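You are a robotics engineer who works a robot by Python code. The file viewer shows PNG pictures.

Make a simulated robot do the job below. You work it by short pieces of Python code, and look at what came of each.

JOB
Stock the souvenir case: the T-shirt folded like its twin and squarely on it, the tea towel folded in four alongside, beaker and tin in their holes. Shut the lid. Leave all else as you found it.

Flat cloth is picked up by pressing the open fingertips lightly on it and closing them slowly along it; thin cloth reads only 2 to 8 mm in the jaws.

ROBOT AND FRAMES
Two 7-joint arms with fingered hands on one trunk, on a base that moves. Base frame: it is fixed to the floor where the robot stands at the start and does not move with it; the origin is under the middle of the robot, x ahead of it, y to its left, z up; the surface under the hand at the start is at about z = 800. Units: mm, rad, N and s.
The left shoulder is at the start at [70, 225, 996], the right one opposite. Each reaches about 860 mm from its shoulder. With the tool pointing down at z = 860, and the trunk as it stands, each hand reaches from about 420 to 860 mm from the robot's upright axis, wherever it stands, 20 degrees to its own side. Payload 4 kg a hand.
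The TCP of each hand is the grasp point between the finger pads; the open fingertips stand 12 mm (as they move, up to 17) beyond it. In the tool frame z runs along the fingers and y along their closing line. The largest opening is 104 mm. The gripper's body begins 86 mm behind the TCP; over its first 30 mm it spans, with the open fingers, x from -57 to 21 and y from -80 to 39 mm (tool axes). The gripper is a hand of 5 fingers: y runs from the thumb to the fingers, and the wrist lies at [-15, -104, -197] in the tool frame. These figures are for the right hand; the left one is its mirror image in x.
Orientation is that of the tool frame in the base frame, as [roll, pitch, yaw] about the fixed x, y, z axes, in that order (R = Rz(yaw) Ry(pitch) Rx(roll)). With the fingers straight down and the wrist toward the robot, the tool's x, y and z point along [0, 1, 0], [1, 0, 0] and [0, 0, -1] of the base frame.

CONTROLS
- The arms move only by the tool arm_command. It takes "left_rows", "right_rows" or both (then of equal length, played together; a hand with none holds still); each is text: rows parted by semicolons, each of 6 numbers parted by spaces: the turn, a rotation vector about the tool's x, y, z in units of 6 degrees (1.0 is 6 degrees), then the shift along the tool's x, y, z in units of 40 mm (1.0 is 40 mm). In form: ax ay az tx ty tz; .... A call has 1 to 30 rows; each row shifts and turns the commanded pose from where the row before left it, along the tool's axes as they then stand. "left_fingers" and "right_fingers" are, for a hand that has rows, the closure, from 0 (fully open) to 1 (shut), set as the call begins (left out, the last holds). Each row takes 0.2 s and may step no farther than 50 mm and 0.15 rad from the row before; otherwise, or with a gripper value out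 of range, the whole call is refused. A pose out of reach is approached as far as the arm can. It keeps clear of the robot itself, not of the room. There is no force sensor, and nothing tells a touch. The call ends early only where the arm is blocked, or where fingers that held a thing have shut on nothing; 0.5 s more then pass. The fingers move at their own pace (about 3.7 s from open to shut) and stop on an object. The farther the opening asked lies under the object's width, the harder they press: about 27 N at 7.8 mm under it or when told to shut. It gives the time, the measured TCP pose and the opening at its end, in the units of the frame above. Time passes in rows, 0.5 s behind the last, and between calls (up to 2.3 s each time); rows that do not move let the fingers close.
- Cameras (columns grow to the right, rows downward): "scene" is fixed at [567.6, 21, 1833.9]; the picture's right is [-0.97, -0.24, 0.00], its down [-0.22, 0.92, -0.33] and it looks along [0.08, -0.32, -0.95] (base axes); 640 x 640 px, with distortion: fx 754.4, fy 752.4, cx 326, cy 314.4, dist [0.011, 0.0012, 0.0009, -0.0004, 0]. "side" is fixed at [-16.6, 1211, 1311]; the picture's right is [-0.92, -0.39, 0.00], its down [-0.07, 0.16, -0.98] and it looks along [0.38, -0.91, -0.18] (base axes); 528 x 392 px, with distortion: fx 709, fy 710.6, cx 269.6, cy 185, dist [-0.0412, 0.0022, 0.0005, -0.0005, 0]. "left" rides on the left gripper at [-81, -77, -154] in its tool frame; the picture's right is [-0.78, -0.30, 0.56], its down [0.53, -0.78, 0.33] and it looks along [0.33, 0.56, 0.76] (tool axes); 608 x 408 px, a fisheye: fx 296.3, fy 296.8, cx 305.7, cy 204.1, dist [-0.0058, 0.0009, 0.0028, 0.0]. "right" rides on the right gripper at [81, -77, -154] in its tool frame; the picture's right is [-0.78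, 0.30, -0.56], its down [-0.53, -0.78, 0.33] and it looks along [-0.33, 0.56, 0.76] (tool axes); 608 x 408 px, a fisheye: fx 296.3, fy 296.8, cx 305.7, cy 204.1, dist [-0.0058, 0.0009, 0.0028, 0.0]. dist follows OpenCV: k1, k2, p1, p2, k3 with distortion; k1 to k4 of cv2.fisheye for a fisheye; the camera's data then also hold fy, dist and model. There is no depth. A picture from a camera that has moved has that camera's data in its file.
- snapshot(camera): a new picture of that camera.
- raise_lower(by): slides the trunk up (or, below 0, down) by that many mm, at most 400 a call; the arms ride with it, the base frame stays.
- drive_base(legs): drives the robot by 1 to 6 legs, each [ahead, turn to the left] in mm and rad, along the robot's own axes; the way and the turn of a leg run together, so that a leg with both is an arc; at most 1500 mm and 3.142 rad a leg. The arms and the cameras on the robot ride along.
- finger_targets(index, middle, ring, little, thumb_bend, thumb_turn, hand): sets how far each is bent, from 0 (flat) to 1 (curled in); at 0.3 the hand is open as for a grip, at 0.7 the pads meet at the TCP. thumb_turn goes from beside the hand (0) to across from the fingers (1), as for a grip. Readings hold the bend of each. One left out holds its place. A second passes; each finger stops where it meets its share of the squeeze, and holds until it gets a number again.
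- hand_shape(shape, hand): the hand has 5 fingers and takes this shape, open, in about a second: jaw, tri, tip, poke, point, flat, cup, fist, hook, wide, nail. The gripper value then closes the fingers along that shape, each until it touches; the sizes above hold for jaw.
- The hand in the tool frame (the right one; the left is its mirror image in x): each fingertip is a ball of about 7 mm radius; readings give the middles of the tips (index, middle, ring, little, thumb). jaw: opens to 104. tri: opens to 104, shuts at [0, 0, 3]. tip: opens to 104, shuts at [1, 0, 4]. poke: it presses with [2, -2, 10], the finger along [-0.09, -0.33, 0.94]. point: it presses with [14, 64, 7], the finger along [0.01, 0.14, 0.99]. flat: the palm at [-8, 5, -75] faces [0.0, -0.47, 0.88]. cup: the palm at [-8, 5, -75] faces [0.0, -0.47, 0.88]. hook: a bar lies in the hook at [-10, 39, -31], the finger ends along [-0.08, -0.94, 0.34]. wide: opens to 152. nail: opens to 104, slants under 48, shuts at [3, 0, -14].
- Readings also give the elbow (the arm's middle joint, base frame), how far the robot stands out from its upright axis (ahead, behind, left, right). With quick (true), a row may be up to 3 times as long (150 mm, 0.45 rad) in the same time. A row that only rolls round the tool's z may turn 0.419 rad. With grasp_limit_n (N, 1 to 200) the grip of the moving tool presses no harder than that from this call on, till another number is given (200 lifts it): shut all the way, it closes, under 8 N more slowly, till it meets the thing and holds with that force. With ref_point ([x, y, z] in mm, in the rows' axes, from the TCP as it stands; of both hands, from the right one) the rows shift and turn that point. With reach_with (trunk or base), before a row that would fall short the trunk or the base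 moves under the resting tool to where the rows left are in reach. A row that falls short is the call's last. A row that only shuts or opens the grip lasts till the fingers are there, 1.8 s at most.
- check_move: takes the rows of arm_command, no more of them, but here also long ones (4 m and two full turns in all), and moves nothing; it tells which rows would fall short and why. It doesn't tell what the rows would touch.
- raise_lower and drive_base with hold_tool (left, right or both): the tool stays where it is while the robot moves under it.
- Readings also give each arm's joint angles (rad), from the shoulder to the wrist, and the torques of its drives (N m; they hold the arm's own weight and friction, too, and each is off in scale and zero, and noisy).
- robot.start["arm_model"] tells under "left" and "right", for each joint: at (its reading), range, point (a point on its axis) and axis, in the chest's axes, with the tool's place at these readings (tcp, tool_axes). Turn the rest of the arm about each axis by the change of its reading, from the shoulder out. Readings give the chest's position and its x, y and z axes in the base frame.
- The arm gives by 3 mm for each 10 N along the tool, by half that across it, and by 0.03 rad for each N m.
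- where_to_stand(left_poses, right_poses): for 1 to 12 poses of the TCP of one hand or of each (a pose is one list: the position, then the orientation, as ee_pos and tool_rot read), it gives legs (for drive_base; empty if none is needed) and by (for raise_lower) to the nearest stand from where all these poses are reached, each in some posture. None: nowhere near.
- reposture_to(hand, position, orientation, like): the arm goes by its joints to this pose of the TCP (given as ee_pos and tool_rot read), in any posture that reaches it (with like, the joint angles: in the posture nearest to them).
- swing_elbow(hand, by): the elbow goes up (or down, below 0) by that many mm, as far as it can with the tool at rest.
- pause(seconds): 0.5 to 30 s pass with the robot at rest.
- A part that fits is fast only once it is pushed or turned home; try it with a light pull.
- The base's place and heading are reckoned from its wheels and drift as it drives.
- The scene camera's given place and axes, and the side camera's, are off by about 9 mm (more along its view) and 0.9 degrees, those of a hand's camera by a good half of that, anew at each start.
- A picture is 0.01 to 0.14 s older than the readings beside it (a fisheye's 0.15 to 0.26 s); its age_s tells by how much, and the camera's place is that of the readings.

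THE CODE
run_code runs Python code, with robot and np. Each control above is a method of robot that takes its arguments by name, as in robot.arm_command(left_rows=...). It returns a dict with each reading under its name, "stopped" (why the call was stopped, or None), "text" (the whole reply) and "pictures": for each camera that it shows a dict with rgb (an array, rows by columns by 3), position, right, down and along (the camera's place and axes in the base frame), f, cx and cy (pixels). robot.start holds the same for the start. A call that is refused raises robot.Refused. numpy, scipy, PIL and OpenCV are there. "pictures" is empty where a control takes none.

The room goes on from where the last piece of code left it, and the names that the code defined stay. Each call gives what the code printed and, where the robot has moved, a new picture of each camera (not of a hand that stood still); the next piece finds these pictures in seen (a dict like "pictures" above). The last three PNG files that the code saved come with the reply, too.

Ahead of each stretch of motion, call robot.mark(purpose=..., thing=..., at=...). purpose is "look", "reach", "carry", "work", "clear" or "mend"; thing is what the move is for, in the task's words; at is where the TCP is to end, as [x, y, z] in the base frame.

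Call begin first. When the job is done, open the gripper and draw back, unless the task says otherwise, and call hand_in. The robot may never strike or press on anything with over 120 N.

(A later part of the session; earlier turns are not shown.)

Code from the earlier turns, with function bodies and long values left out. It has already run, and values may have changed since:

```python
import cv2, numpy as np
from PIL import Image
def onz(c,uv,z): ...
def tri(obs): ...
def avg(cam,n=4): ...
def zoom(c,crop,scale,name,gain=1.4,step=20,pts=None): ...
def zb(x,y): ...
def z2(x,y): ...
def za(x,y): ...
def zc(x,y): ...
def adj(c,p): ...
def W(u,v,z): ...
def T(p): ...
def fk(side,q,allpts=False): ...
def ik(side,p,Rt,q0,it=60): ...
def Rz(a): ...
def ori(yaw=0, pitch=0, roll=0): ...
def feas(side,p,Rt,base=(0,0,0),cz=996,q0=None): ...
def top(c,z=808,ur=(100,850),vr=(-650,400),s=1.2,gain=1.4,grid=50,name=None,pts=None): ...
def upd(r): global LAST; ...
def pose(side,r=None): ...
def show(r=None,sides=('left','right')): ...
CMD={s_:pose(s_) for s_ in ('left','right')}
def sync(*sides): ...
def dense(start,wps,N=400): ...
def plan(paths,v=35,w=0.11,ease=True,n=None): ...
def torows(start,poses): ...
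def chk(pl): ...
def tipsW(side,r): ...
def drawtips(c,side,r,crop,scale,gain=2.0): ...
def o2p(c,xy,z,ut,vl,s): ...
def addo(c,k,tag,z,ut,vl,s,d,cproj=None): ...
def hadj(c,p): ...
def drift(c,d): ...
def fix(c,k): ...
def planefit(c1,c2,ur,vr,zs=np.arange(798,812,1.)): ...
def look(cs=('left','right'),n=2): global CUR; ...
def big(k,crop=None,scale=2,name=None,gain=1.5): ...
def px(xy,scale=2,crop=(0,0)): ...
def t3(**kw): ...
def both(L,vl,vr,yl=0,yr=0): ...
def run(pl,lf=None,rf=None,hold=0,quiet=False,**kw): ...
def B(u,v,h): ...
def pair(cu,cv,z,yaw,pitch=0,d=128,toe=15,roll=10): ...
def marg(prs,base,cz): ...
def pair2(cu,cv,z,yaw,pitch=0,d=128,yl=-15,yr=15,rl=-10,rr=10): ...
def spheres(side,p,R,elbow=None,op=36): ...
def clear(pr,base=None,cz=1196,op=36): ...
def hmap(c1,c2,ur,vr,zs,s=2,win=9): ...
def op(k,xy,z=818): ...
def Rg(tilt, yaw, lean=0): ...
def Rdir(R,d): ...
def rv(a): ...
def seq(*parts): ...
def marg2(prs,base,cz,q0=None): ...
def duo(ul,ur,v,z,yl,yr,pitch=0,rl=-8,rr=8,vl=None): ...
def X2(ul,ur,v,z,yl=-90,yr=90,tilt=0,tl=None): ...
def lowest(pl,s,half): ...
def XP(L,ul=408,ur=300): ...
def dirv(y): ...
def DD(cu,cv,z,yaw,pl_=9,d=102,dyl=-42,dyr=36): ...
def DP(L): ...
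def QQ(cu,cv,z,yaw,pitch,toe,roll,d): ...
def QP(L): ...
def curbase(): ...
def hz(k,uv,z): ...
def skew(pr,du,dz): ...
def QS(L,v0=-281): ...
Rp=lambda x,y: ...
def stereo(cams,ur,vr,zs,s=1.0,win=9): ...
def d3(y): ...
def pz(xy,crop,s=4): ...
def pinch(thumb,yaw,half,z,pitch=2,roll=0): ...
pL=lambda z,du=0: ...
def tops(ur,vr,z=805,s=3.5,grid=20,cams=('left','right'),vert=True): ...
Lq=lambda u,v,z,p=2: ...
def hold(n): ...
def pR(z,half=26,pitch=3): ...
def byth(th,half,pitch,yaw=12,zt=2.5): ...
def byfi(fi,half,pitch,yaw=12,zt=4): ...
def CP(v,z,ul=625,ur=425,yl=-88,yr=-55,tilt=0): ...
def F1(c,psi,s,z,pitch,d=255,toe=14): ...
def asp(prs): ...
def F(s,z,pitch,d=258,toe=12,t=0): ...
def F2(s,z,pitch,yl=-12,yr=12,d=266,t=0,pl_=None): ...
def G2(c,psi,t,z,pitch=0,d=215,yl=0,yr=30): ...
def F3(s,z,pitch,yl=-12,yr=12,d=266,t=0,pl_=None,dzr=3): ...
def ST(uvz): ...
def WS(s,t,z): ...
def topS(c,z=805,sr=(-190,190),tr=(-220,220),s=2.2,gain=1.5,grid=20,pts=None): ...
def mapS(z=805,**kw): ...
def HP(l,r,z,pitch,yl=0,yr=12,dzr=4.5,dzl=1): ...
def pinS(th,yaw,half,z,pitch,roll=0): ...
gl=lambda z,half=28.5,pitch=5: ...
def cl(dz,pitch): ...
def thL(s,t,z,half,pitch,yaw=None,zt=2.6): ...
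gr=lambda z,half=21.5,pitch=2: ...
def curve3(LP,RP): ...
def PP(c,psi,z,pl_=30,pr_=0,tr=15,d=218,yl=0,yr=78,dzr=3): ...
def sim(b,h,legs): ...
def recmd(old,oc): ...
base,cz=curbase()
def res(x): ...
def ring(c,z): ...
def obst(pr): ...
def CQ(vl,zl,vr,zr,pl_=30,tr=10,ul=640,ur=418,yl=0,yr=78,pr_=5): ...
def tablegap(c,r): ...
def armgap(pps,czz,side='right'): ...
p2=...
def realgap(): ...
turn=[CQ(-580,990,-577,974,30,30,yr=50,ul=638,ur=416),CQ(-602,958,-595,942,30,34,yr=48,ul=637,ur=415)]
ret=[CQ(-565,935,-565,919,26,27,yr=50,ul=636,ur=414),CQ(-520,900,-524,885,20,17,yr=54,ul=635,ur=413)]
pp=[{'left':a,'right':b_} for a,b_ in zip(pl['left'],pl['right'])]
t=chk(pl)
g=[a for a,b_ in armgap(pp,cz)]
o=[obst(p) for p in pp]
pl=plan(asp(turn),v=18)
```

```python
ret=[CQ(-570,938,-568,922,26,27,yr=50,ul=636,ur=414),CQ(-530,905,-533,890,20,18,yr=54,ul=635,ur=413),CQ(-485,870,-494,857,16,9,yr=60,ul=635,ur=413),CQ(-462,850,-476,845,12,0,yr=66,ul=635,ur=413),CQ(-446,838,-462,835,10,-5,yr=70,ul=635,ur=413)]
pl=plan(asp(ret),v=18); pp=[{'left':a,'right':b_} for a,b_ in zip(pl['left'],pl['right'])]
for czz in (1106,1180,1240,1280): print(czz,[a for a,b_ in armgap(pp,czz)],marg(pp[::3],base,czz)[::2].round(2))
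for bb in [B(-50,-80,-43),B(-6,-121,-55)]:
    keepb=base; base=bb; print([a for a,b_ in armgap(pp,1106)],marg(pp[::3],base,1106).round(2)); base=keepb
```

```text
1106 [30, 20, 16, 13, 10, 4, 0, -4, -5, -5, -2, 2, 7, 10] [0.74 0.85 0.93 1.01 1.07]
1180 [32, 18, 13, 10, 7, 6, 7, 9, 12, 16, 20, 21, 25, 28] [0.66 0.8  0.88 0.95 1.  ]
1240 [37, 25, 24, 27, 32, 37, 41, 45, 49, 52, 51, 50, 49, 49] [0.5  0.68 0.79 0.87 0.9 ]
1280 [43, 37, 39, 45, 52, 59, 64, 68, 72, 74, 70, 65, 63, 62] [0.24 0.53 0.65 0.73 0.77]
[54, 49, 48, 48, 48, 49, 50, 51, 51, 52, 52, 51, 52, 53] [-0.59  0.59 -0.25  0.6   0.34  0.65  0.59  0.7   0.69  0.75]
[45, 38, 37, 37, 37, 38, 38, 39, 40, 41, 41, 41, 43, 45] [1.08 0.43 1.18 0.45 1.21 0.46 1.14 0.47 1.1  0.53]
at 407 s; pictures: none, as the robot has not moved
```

```python
print(marg([{s:CMD[s] for s in CMD}],base,1252).round(2))
a=plan(asp(ret[:1]),n=3); run(a,quiet=True); print(realgap())
old={s:pose(s) for s in ('left','right')}; oc=dict(CMD)
r=upd(robot.raise_lower(by=145,hold_tool='both')); base,cz=curbase(); print(cz,r['stopped'],[T(pose(s)[0]-old[s][0]).round(1) for s in old],realgap())
pl=plan(asp(ret[1:4]),v=16); pp=[{'left':a,'right':b_} for a,b_ in zip(pl['left'],pl['right'])]
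t=chk(pl); g=[a for a,b_ in armgap(pp,cz)]; print(t[:30],g)
if t.startswith('every row') and min(g)>25:
    run(pl); print(realgap())
    look(['left','right','scene'],2)
    Image.fromarray(top(CUR['scene'],822,(340,730),(-660,-370),s=3,grid=20)).save('a.png'); big('right',name='c.png'); big('left',name='b.png')
```

```text
[0.4  0.47]
(array([  84., -589., 1190.]), 47)
1250.7 None [array([-0.1,  0.2,  0.1]), array([ 0.5, -0.5, -0.9])] (array([ 115., -578., 1242.]), 69)
every row is in reach
left fin [37, 28, 29, 34, 39, 44, 49, 52, 53, 53, 52]
t 413.8 stopped None base [16.2, -120.3, -0.571] chest [19.6, -117.8, 1251.3]
left uvz [ 634.3 -463.1  849.3] yaw/pitch/roll [-90.   12.   -0.1] w 0.0 q [1.018, 0.534, -1.206, 0.894, 1.808, -0.641, -0.883]
    tips [[-7.4, 4.0, 5.2], [9.2, -3.5, 3.2], [28.5, 0.6, -0.6], [42.6, 0.7, -12.3], [0.9, -5.9, 2.6]] tq [18.67, 2.19, 4.95, 1.55, 0.25, 0.66, 0.04]
right uvz [ 412.5 -475.8  844.2] yaw/pitch/roll [-24.5   4.5   0.3] w 4.0 q [1.332, 0.295, -1.958, 1.62, 0.478, -0.942, 1.539]
    tips [[2.2, 8.8, 1.9], [-11.3, 7.4, 2.7], [-27.6, 3.1, 0.4], [-43.6, 4.3, -11.7], [-1.5, -3.1, 0.1]] tq [15.17, -0.17, 6.62, 0.95, -0.47, 0.06, -0.12]
   err left [-0.7 -1.1 -3.2] [-0.03  0.11 -0.01]
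   err right [-0.5  0.2 -4.8] [ 0.4   0.41 -0.47]
(array([  68., -600., 1168.]), 28)
at 414 s; pictures: scene, right, left, side, a.png, c.png, b.png
```

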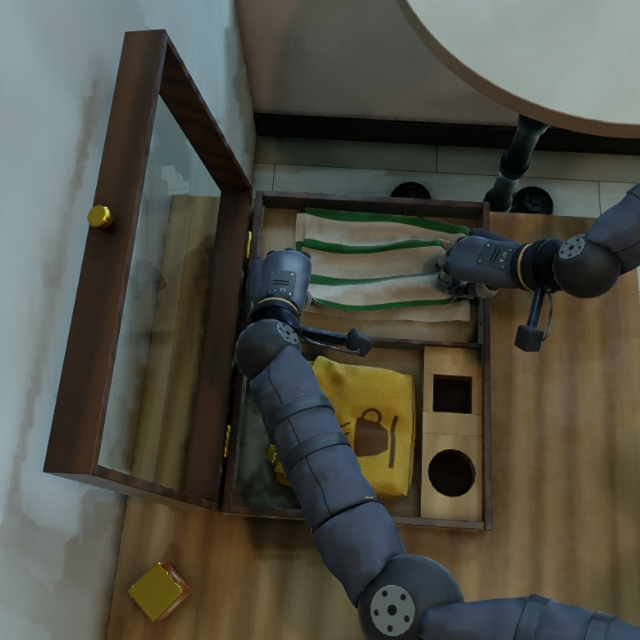

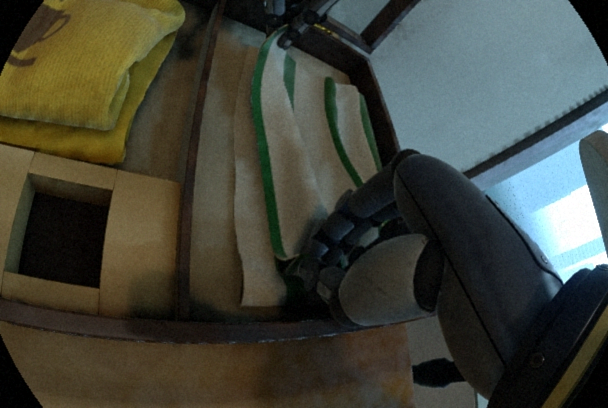

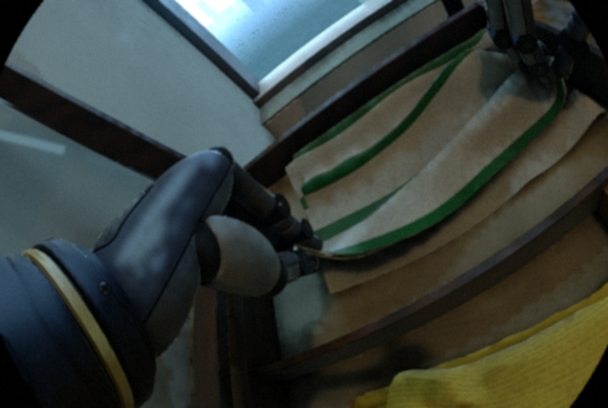

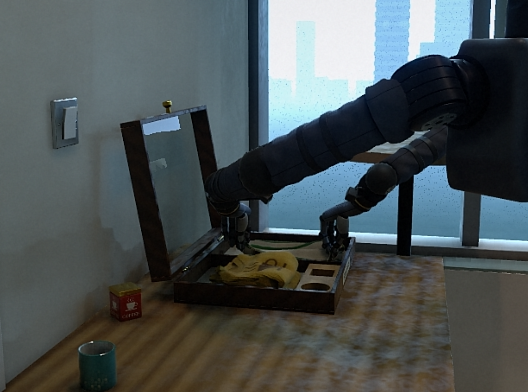

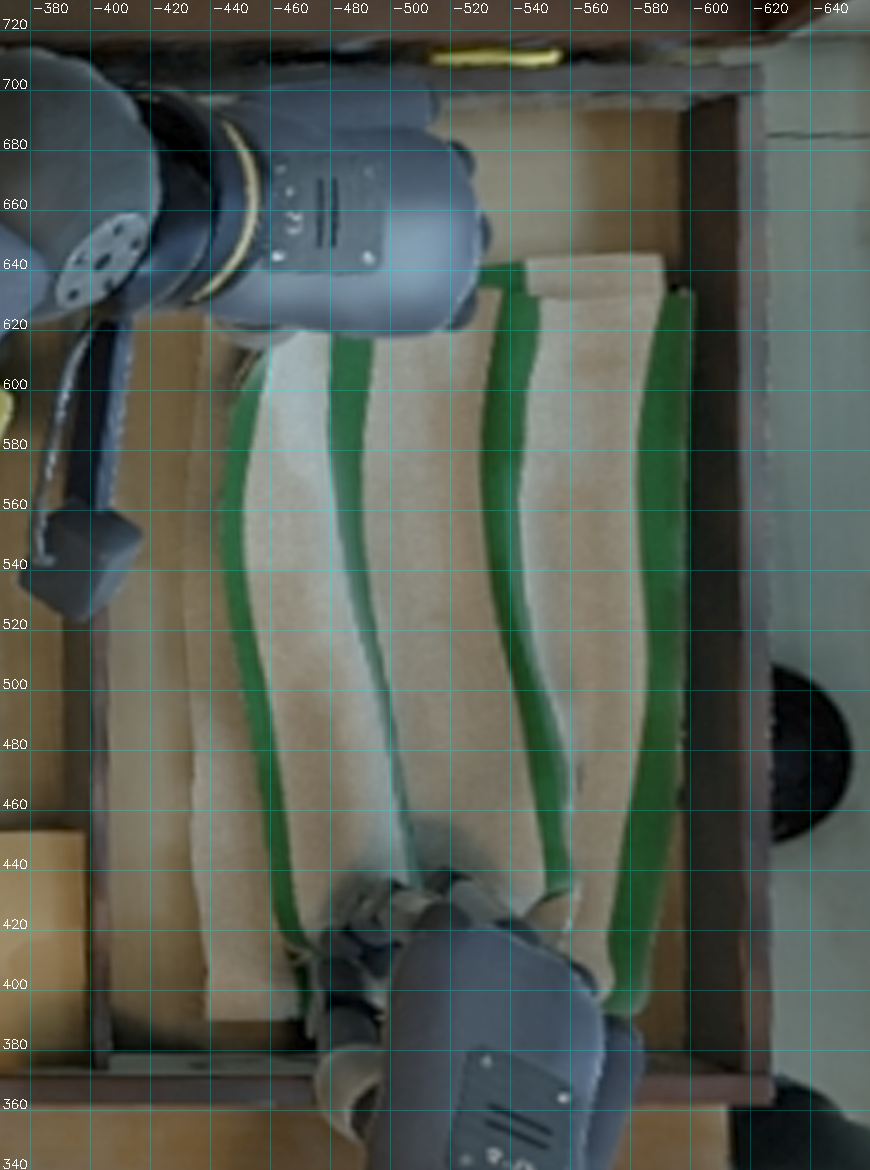

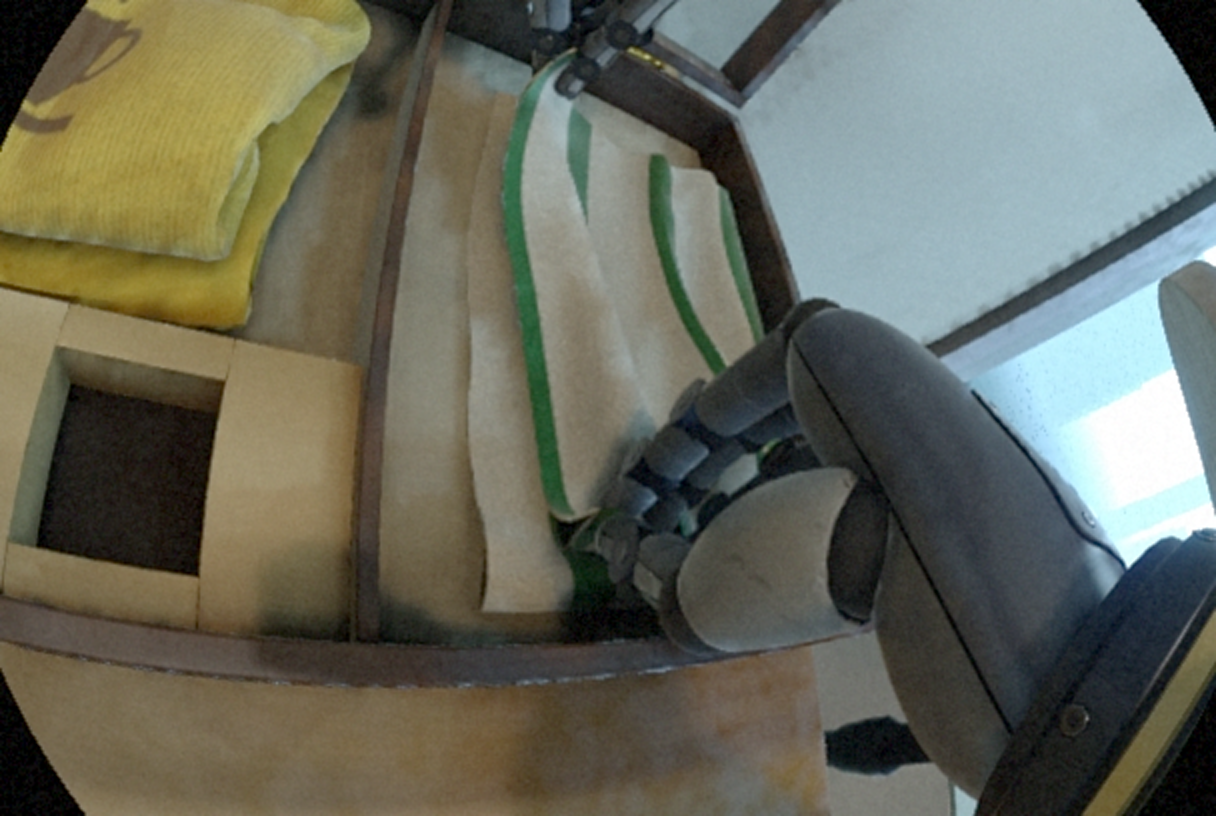

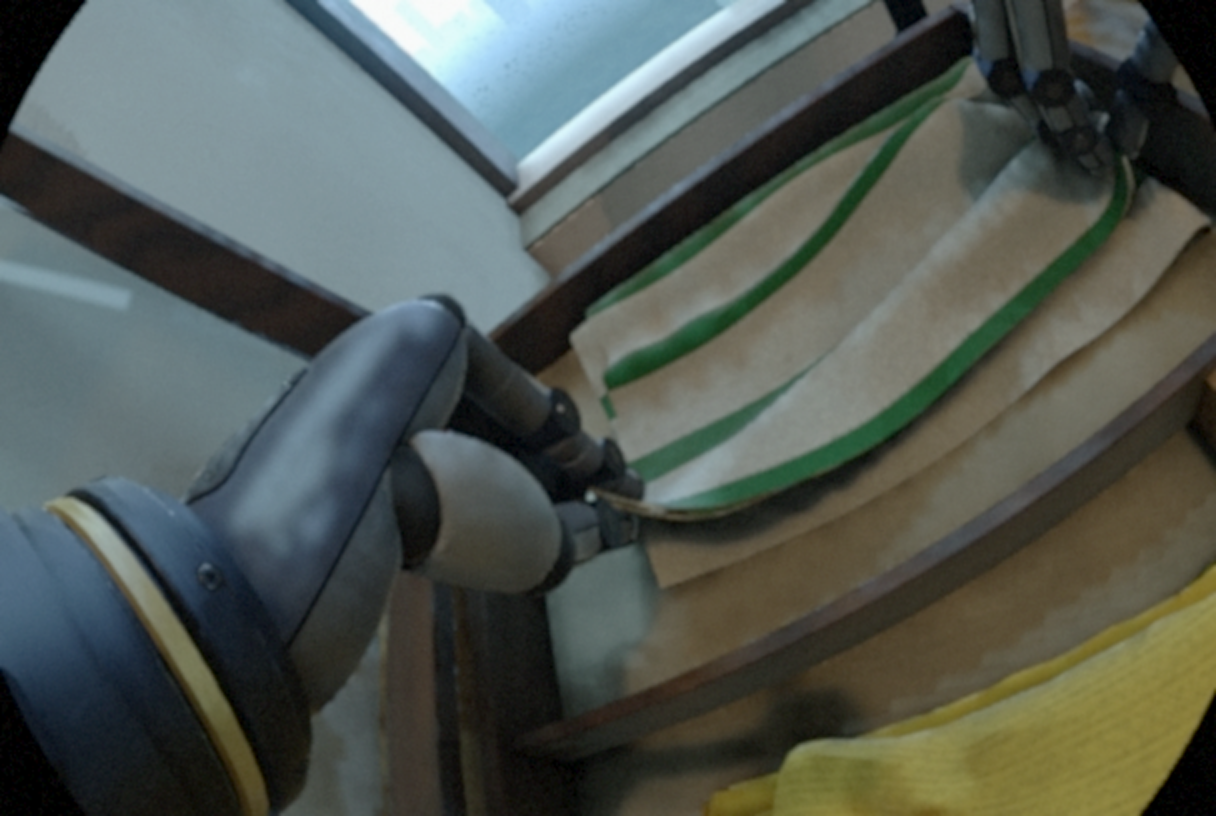

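```python
pl=plan(asp([CQ(-440,835,-452,837,4,-4,yr=72,ul=638,ur=413)]),n=4)
t=chk(pl); print(t[:30])
if t.startswith('every row'):
    run(pl); print(realgap())
    look(['left','right','scene'],2)
    Image.fromarray(top(CUR['scene'],822,(340,730),(-660,-370),s=3,grid=20)).save('a.png'); big('right',name='c.png'); big('left',name='b.png')
```

```text
every row is in reach
left fin
t 415.1 stopped None base [16.2, -120.3, -0.571] chest [19.8, -117.8, 1251.4]
left uvz [ 637.2 -441.2  834.8] yaw/pitch/roll [-90.    3.9  -0.3] w 0.0 q [1.065, 0.531, -1.29, 0.869, 1.728, -0.716, -0.773]
    tips [[-7.4, 4.0, 5.2], [9.2, -3.5, 3.2], [28.5, 0.6, -0.6], [42.6, 0.7, -12.3], [1.4, -5.2, 3.0]] tq [19.49, 2.29, 4.63, 0.66, 0.13, 0.63, 0.11]
right uvz [ 412.4 -452.1  836.2] yaw/pitch/roll [-18.6   3.2   3.9] w 4.0 q [1.328, 0.297, -1.977, 1.614, 0.501, -0.815, 1.496]
    tips [[2.2, 8.8, 1.9], [-11.3, 7.4, 2.7], [-27.6, 3.1, 0.4], [-43.6, 4.3, -11.7], [-1.5, -3.1, 0.1]] tq [15.11, 0.01, 6.5, 1.4, -0.34, 0.2, -0.1]
   err left [-0.8 -1.2 -2.7] [ 0.07  0.3  -0.02]
   err right [-0.6 -0.1 -4.8] [ 0.17  0.56 -0.32]
(array([  67., -600., 1167.]), 27)
at 415 s; pictures: scene, right, left, side, a.png, c.png, b.png
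```

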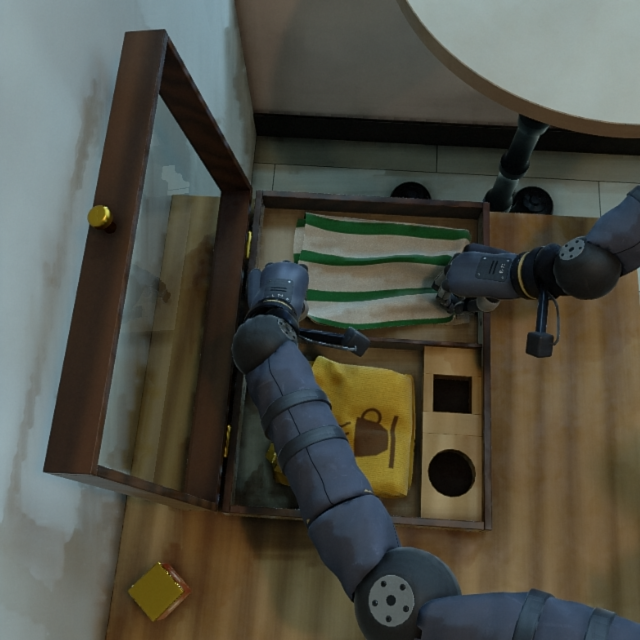

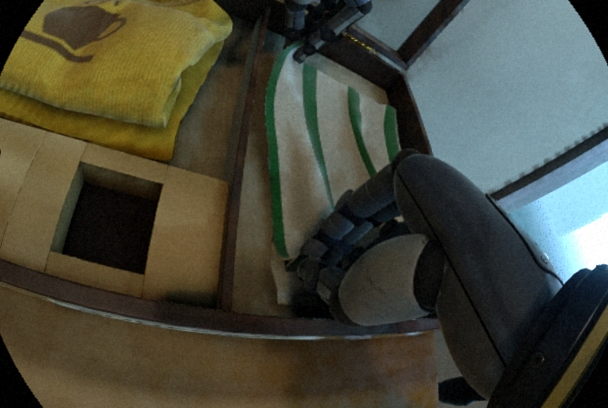

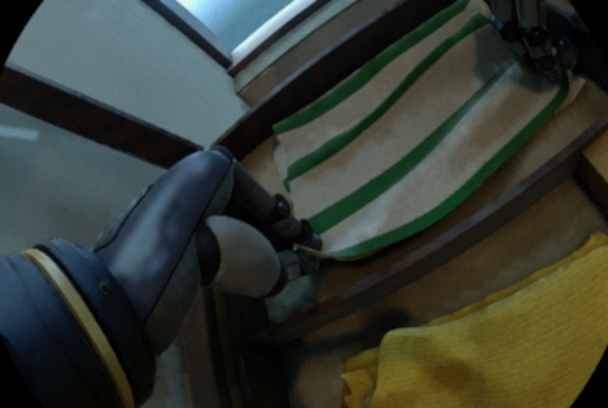

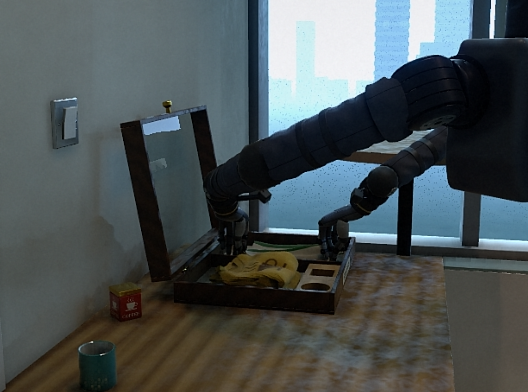

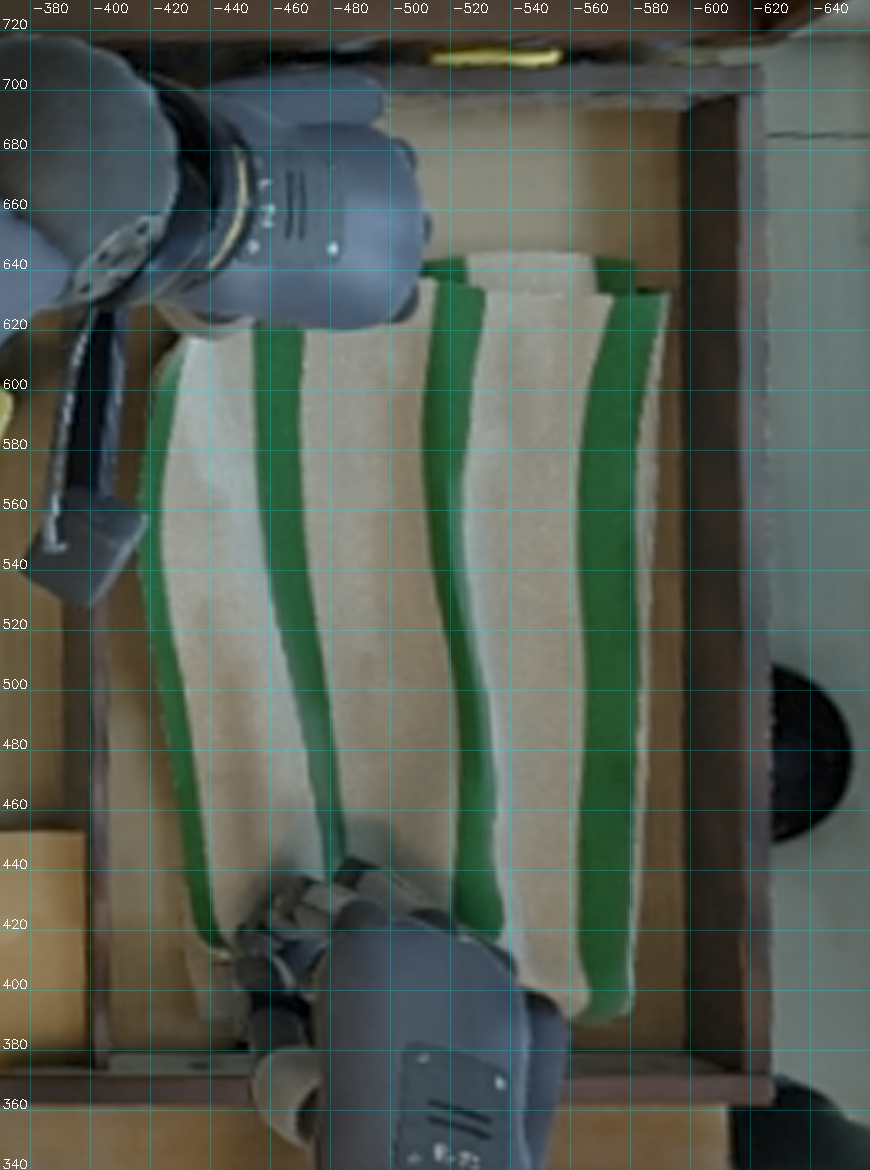

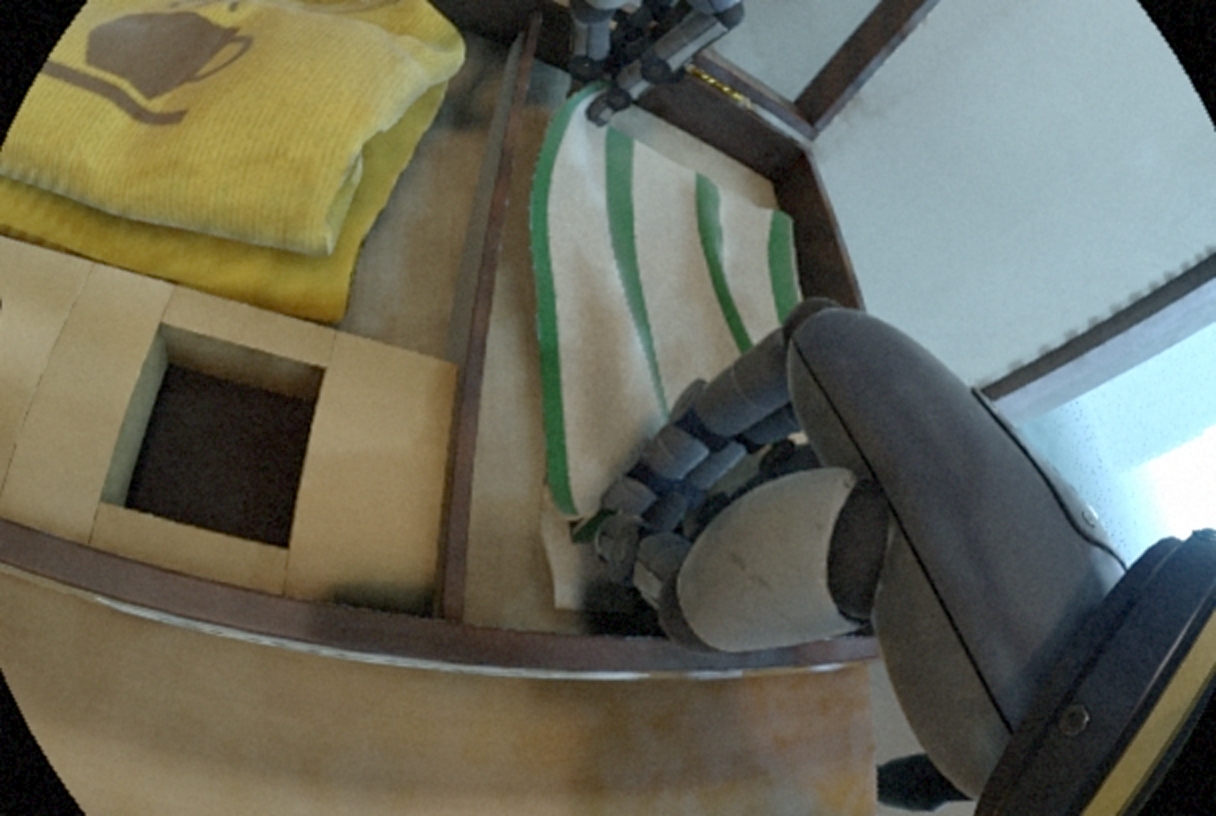

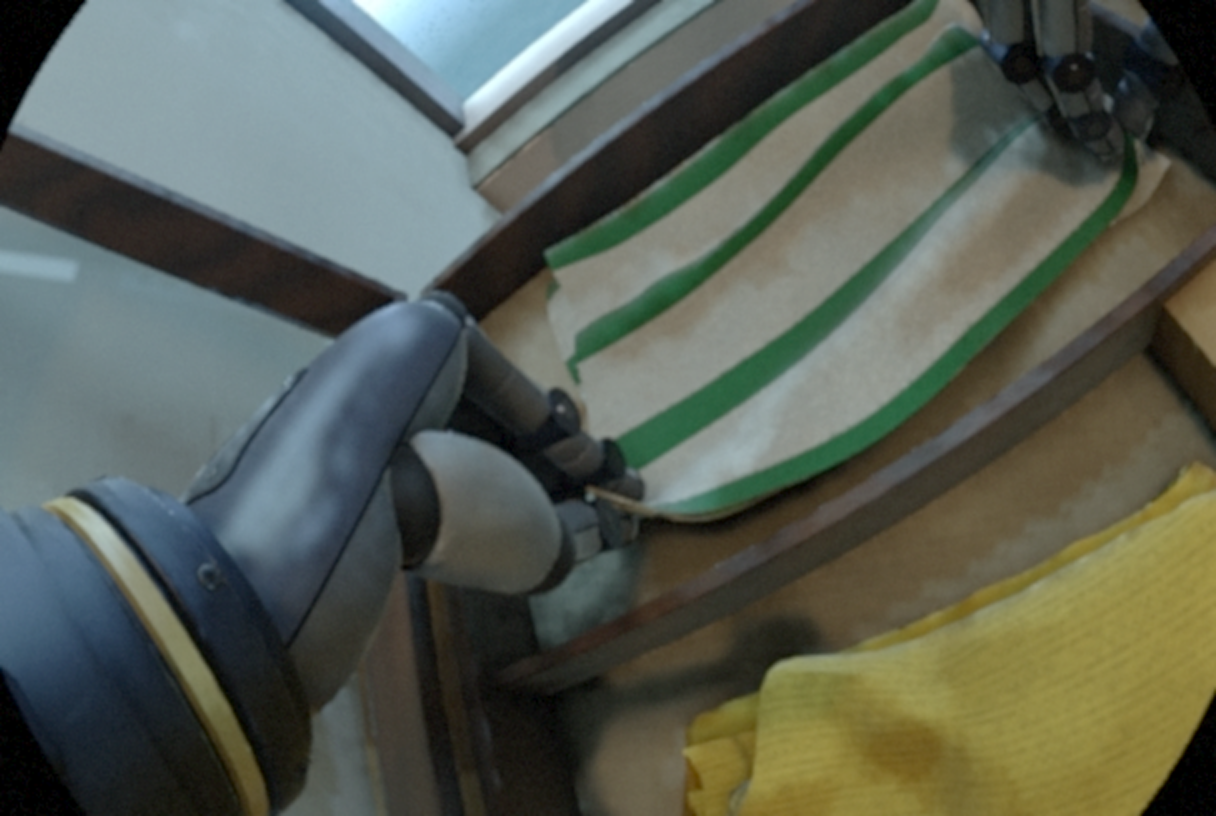

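```python
import inspect
look(['scene','side','left','right'],1)
top(CUR['scene'],822,(340,730),(-660,-370),s=3,grid=20)
show()
```

```text
t 415.1 stopped None base [16.2, -120.3, -0.571] chest [19.8, -117.8, 1251.4]
left uvz [ 637.2 -441.2  834.8] yaw/pitch/roll [-90.    3.9  -0.3] w 0.0 q [1.065, 0.531, -1.29, 0.869, 1.728, -0.716, -0.773]
    tips [[-7.4, 4.0, 5.2], [9.2, -3.5, 3.2], [28.5, 0.6, -0.6], [42.6, 0.7, -12.3], [1.4, -5.2, 3.0]] tq [19.49, 2.29, 4.63, 0.66, 0.13, 0.63, 0.11]
right uvz [ 412.4 -452.1  836.2] yaw/pitch/roll [-18.6   3.2   3.9] w 4.0 q [1.328, 0.297, -1.977, 1.614, 0.501, -0.815, 1.496]
    tips [[2.2, 8.8, 1.9], [-11.3, 7.4, 2.7], [-27.6, 3.1, 0.4], [-43.6, 4.3, -11.7], [-1.5, -3.1, 0.1]] tq [15.11, 0.01, 6.5, 1.4, -0.34, 0.2, -0.1]
at 415 s; pictures: none, as the robot has not moved
```

```python
top(CUR['scene'],822,(340,730),(-660,-370),s=3,grid=20,name='top.png')
big('left',None,2,'left.png'); big('right',None,2,'right.png')
```

```text
at 415 s; pictures: top.png, left.png, right.png
```

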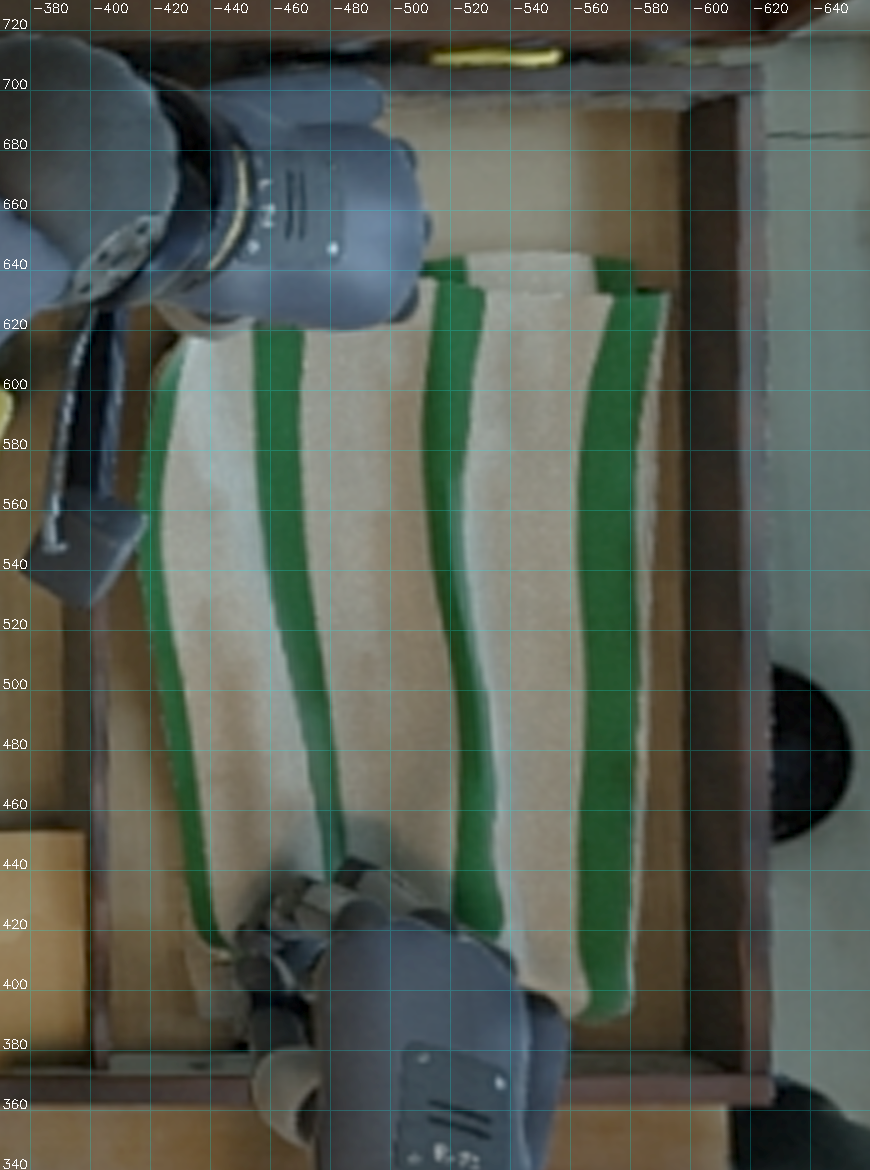

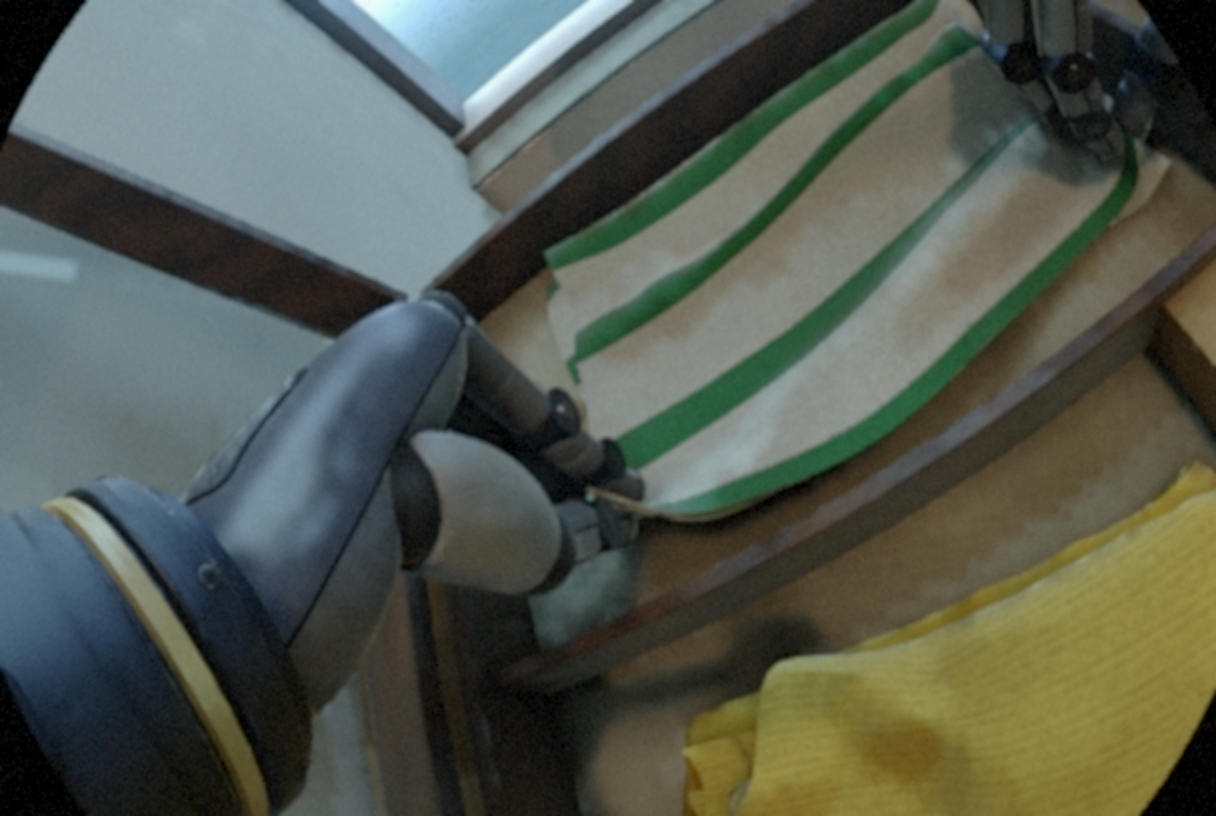

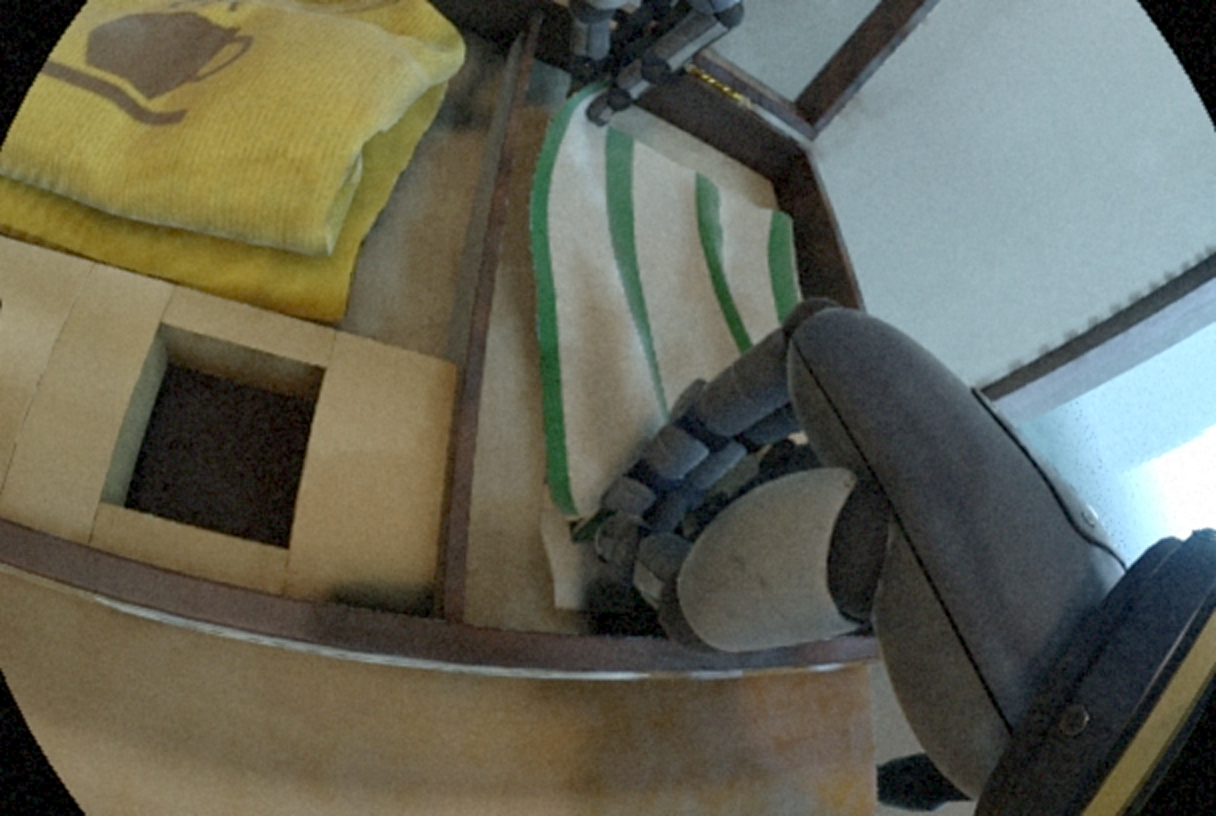

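```python
base,cz=curbase()
up=CQ(-440,905,-452,907,4,-4,yr=72,ul=632,ur=413)
print(obst(up),armgap([up],cz),clear(up,base,cz,20))
robot.mark(purpose='clear',thing='tea towel',at=[float(x) for x in up['left'][0].round(0)])
r=run(hold(6),lf=0.78,rf=0.78)
look(['scene','left','right'],1)
top(CUR['scene'],822,(340,730),(-660,-370),s=3,grid=20,name='top.png')
big('left',None,2,'left.png'); big('right',None,2,'right.png')
```

```text
(100, 34) [(39, np.float64(0.77))] (132, 0, 7)
t 417.2 stopped None base [16.2, -120.3, -0.571] chest [20.0, -117.6, 1251.3]
left uvz [ 637.4 -441.   834.4] yaw/pitch/roll [-90.    3.9  -0.3] w 22.2 q [1.065, 0.531, -1.29, 0.869, 1.728, -0.716, -0.775]
    tips [[-6.0, 17.9, 4.0], [10.8, 17.5, 4.4], [27.5, 18.8, 0.3], [42.9, 20.5, -12.3], [-0.5, -19.0, 2.6]] tq [19.07, 2.49, 4.42, 1.82, 0.36, 0.56, 0.11]
right uvz [ 412.6 -452.2  836.3] yaw/pitch/roll [-18.7   3.1   3.9] w 21.5 q [1.33, 0.295, -1.977, 1.614, 0.506, -0.815, 1.494]
    tips [[5.9, 18.0, 4.1], [-11.5, 18.4, 3.7], [-27.1, 19.7, -0.5], [-43.1, 20.2, -12.7], [-0.2, -19.5, 3.4]] tq [14.43, -0.6, 5.47, 1.46, -0.32, -0.04, -0.12]
   err left [-0.6 -1.  -3.1] [ 0.07  0.3  -0.02]
   err right [-0.4 -0.2 -4.7] [ 0.18  0.61 -0.43]
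at 417 s; pictures: scene, right, left, side, top.png, left.png, right.png
```

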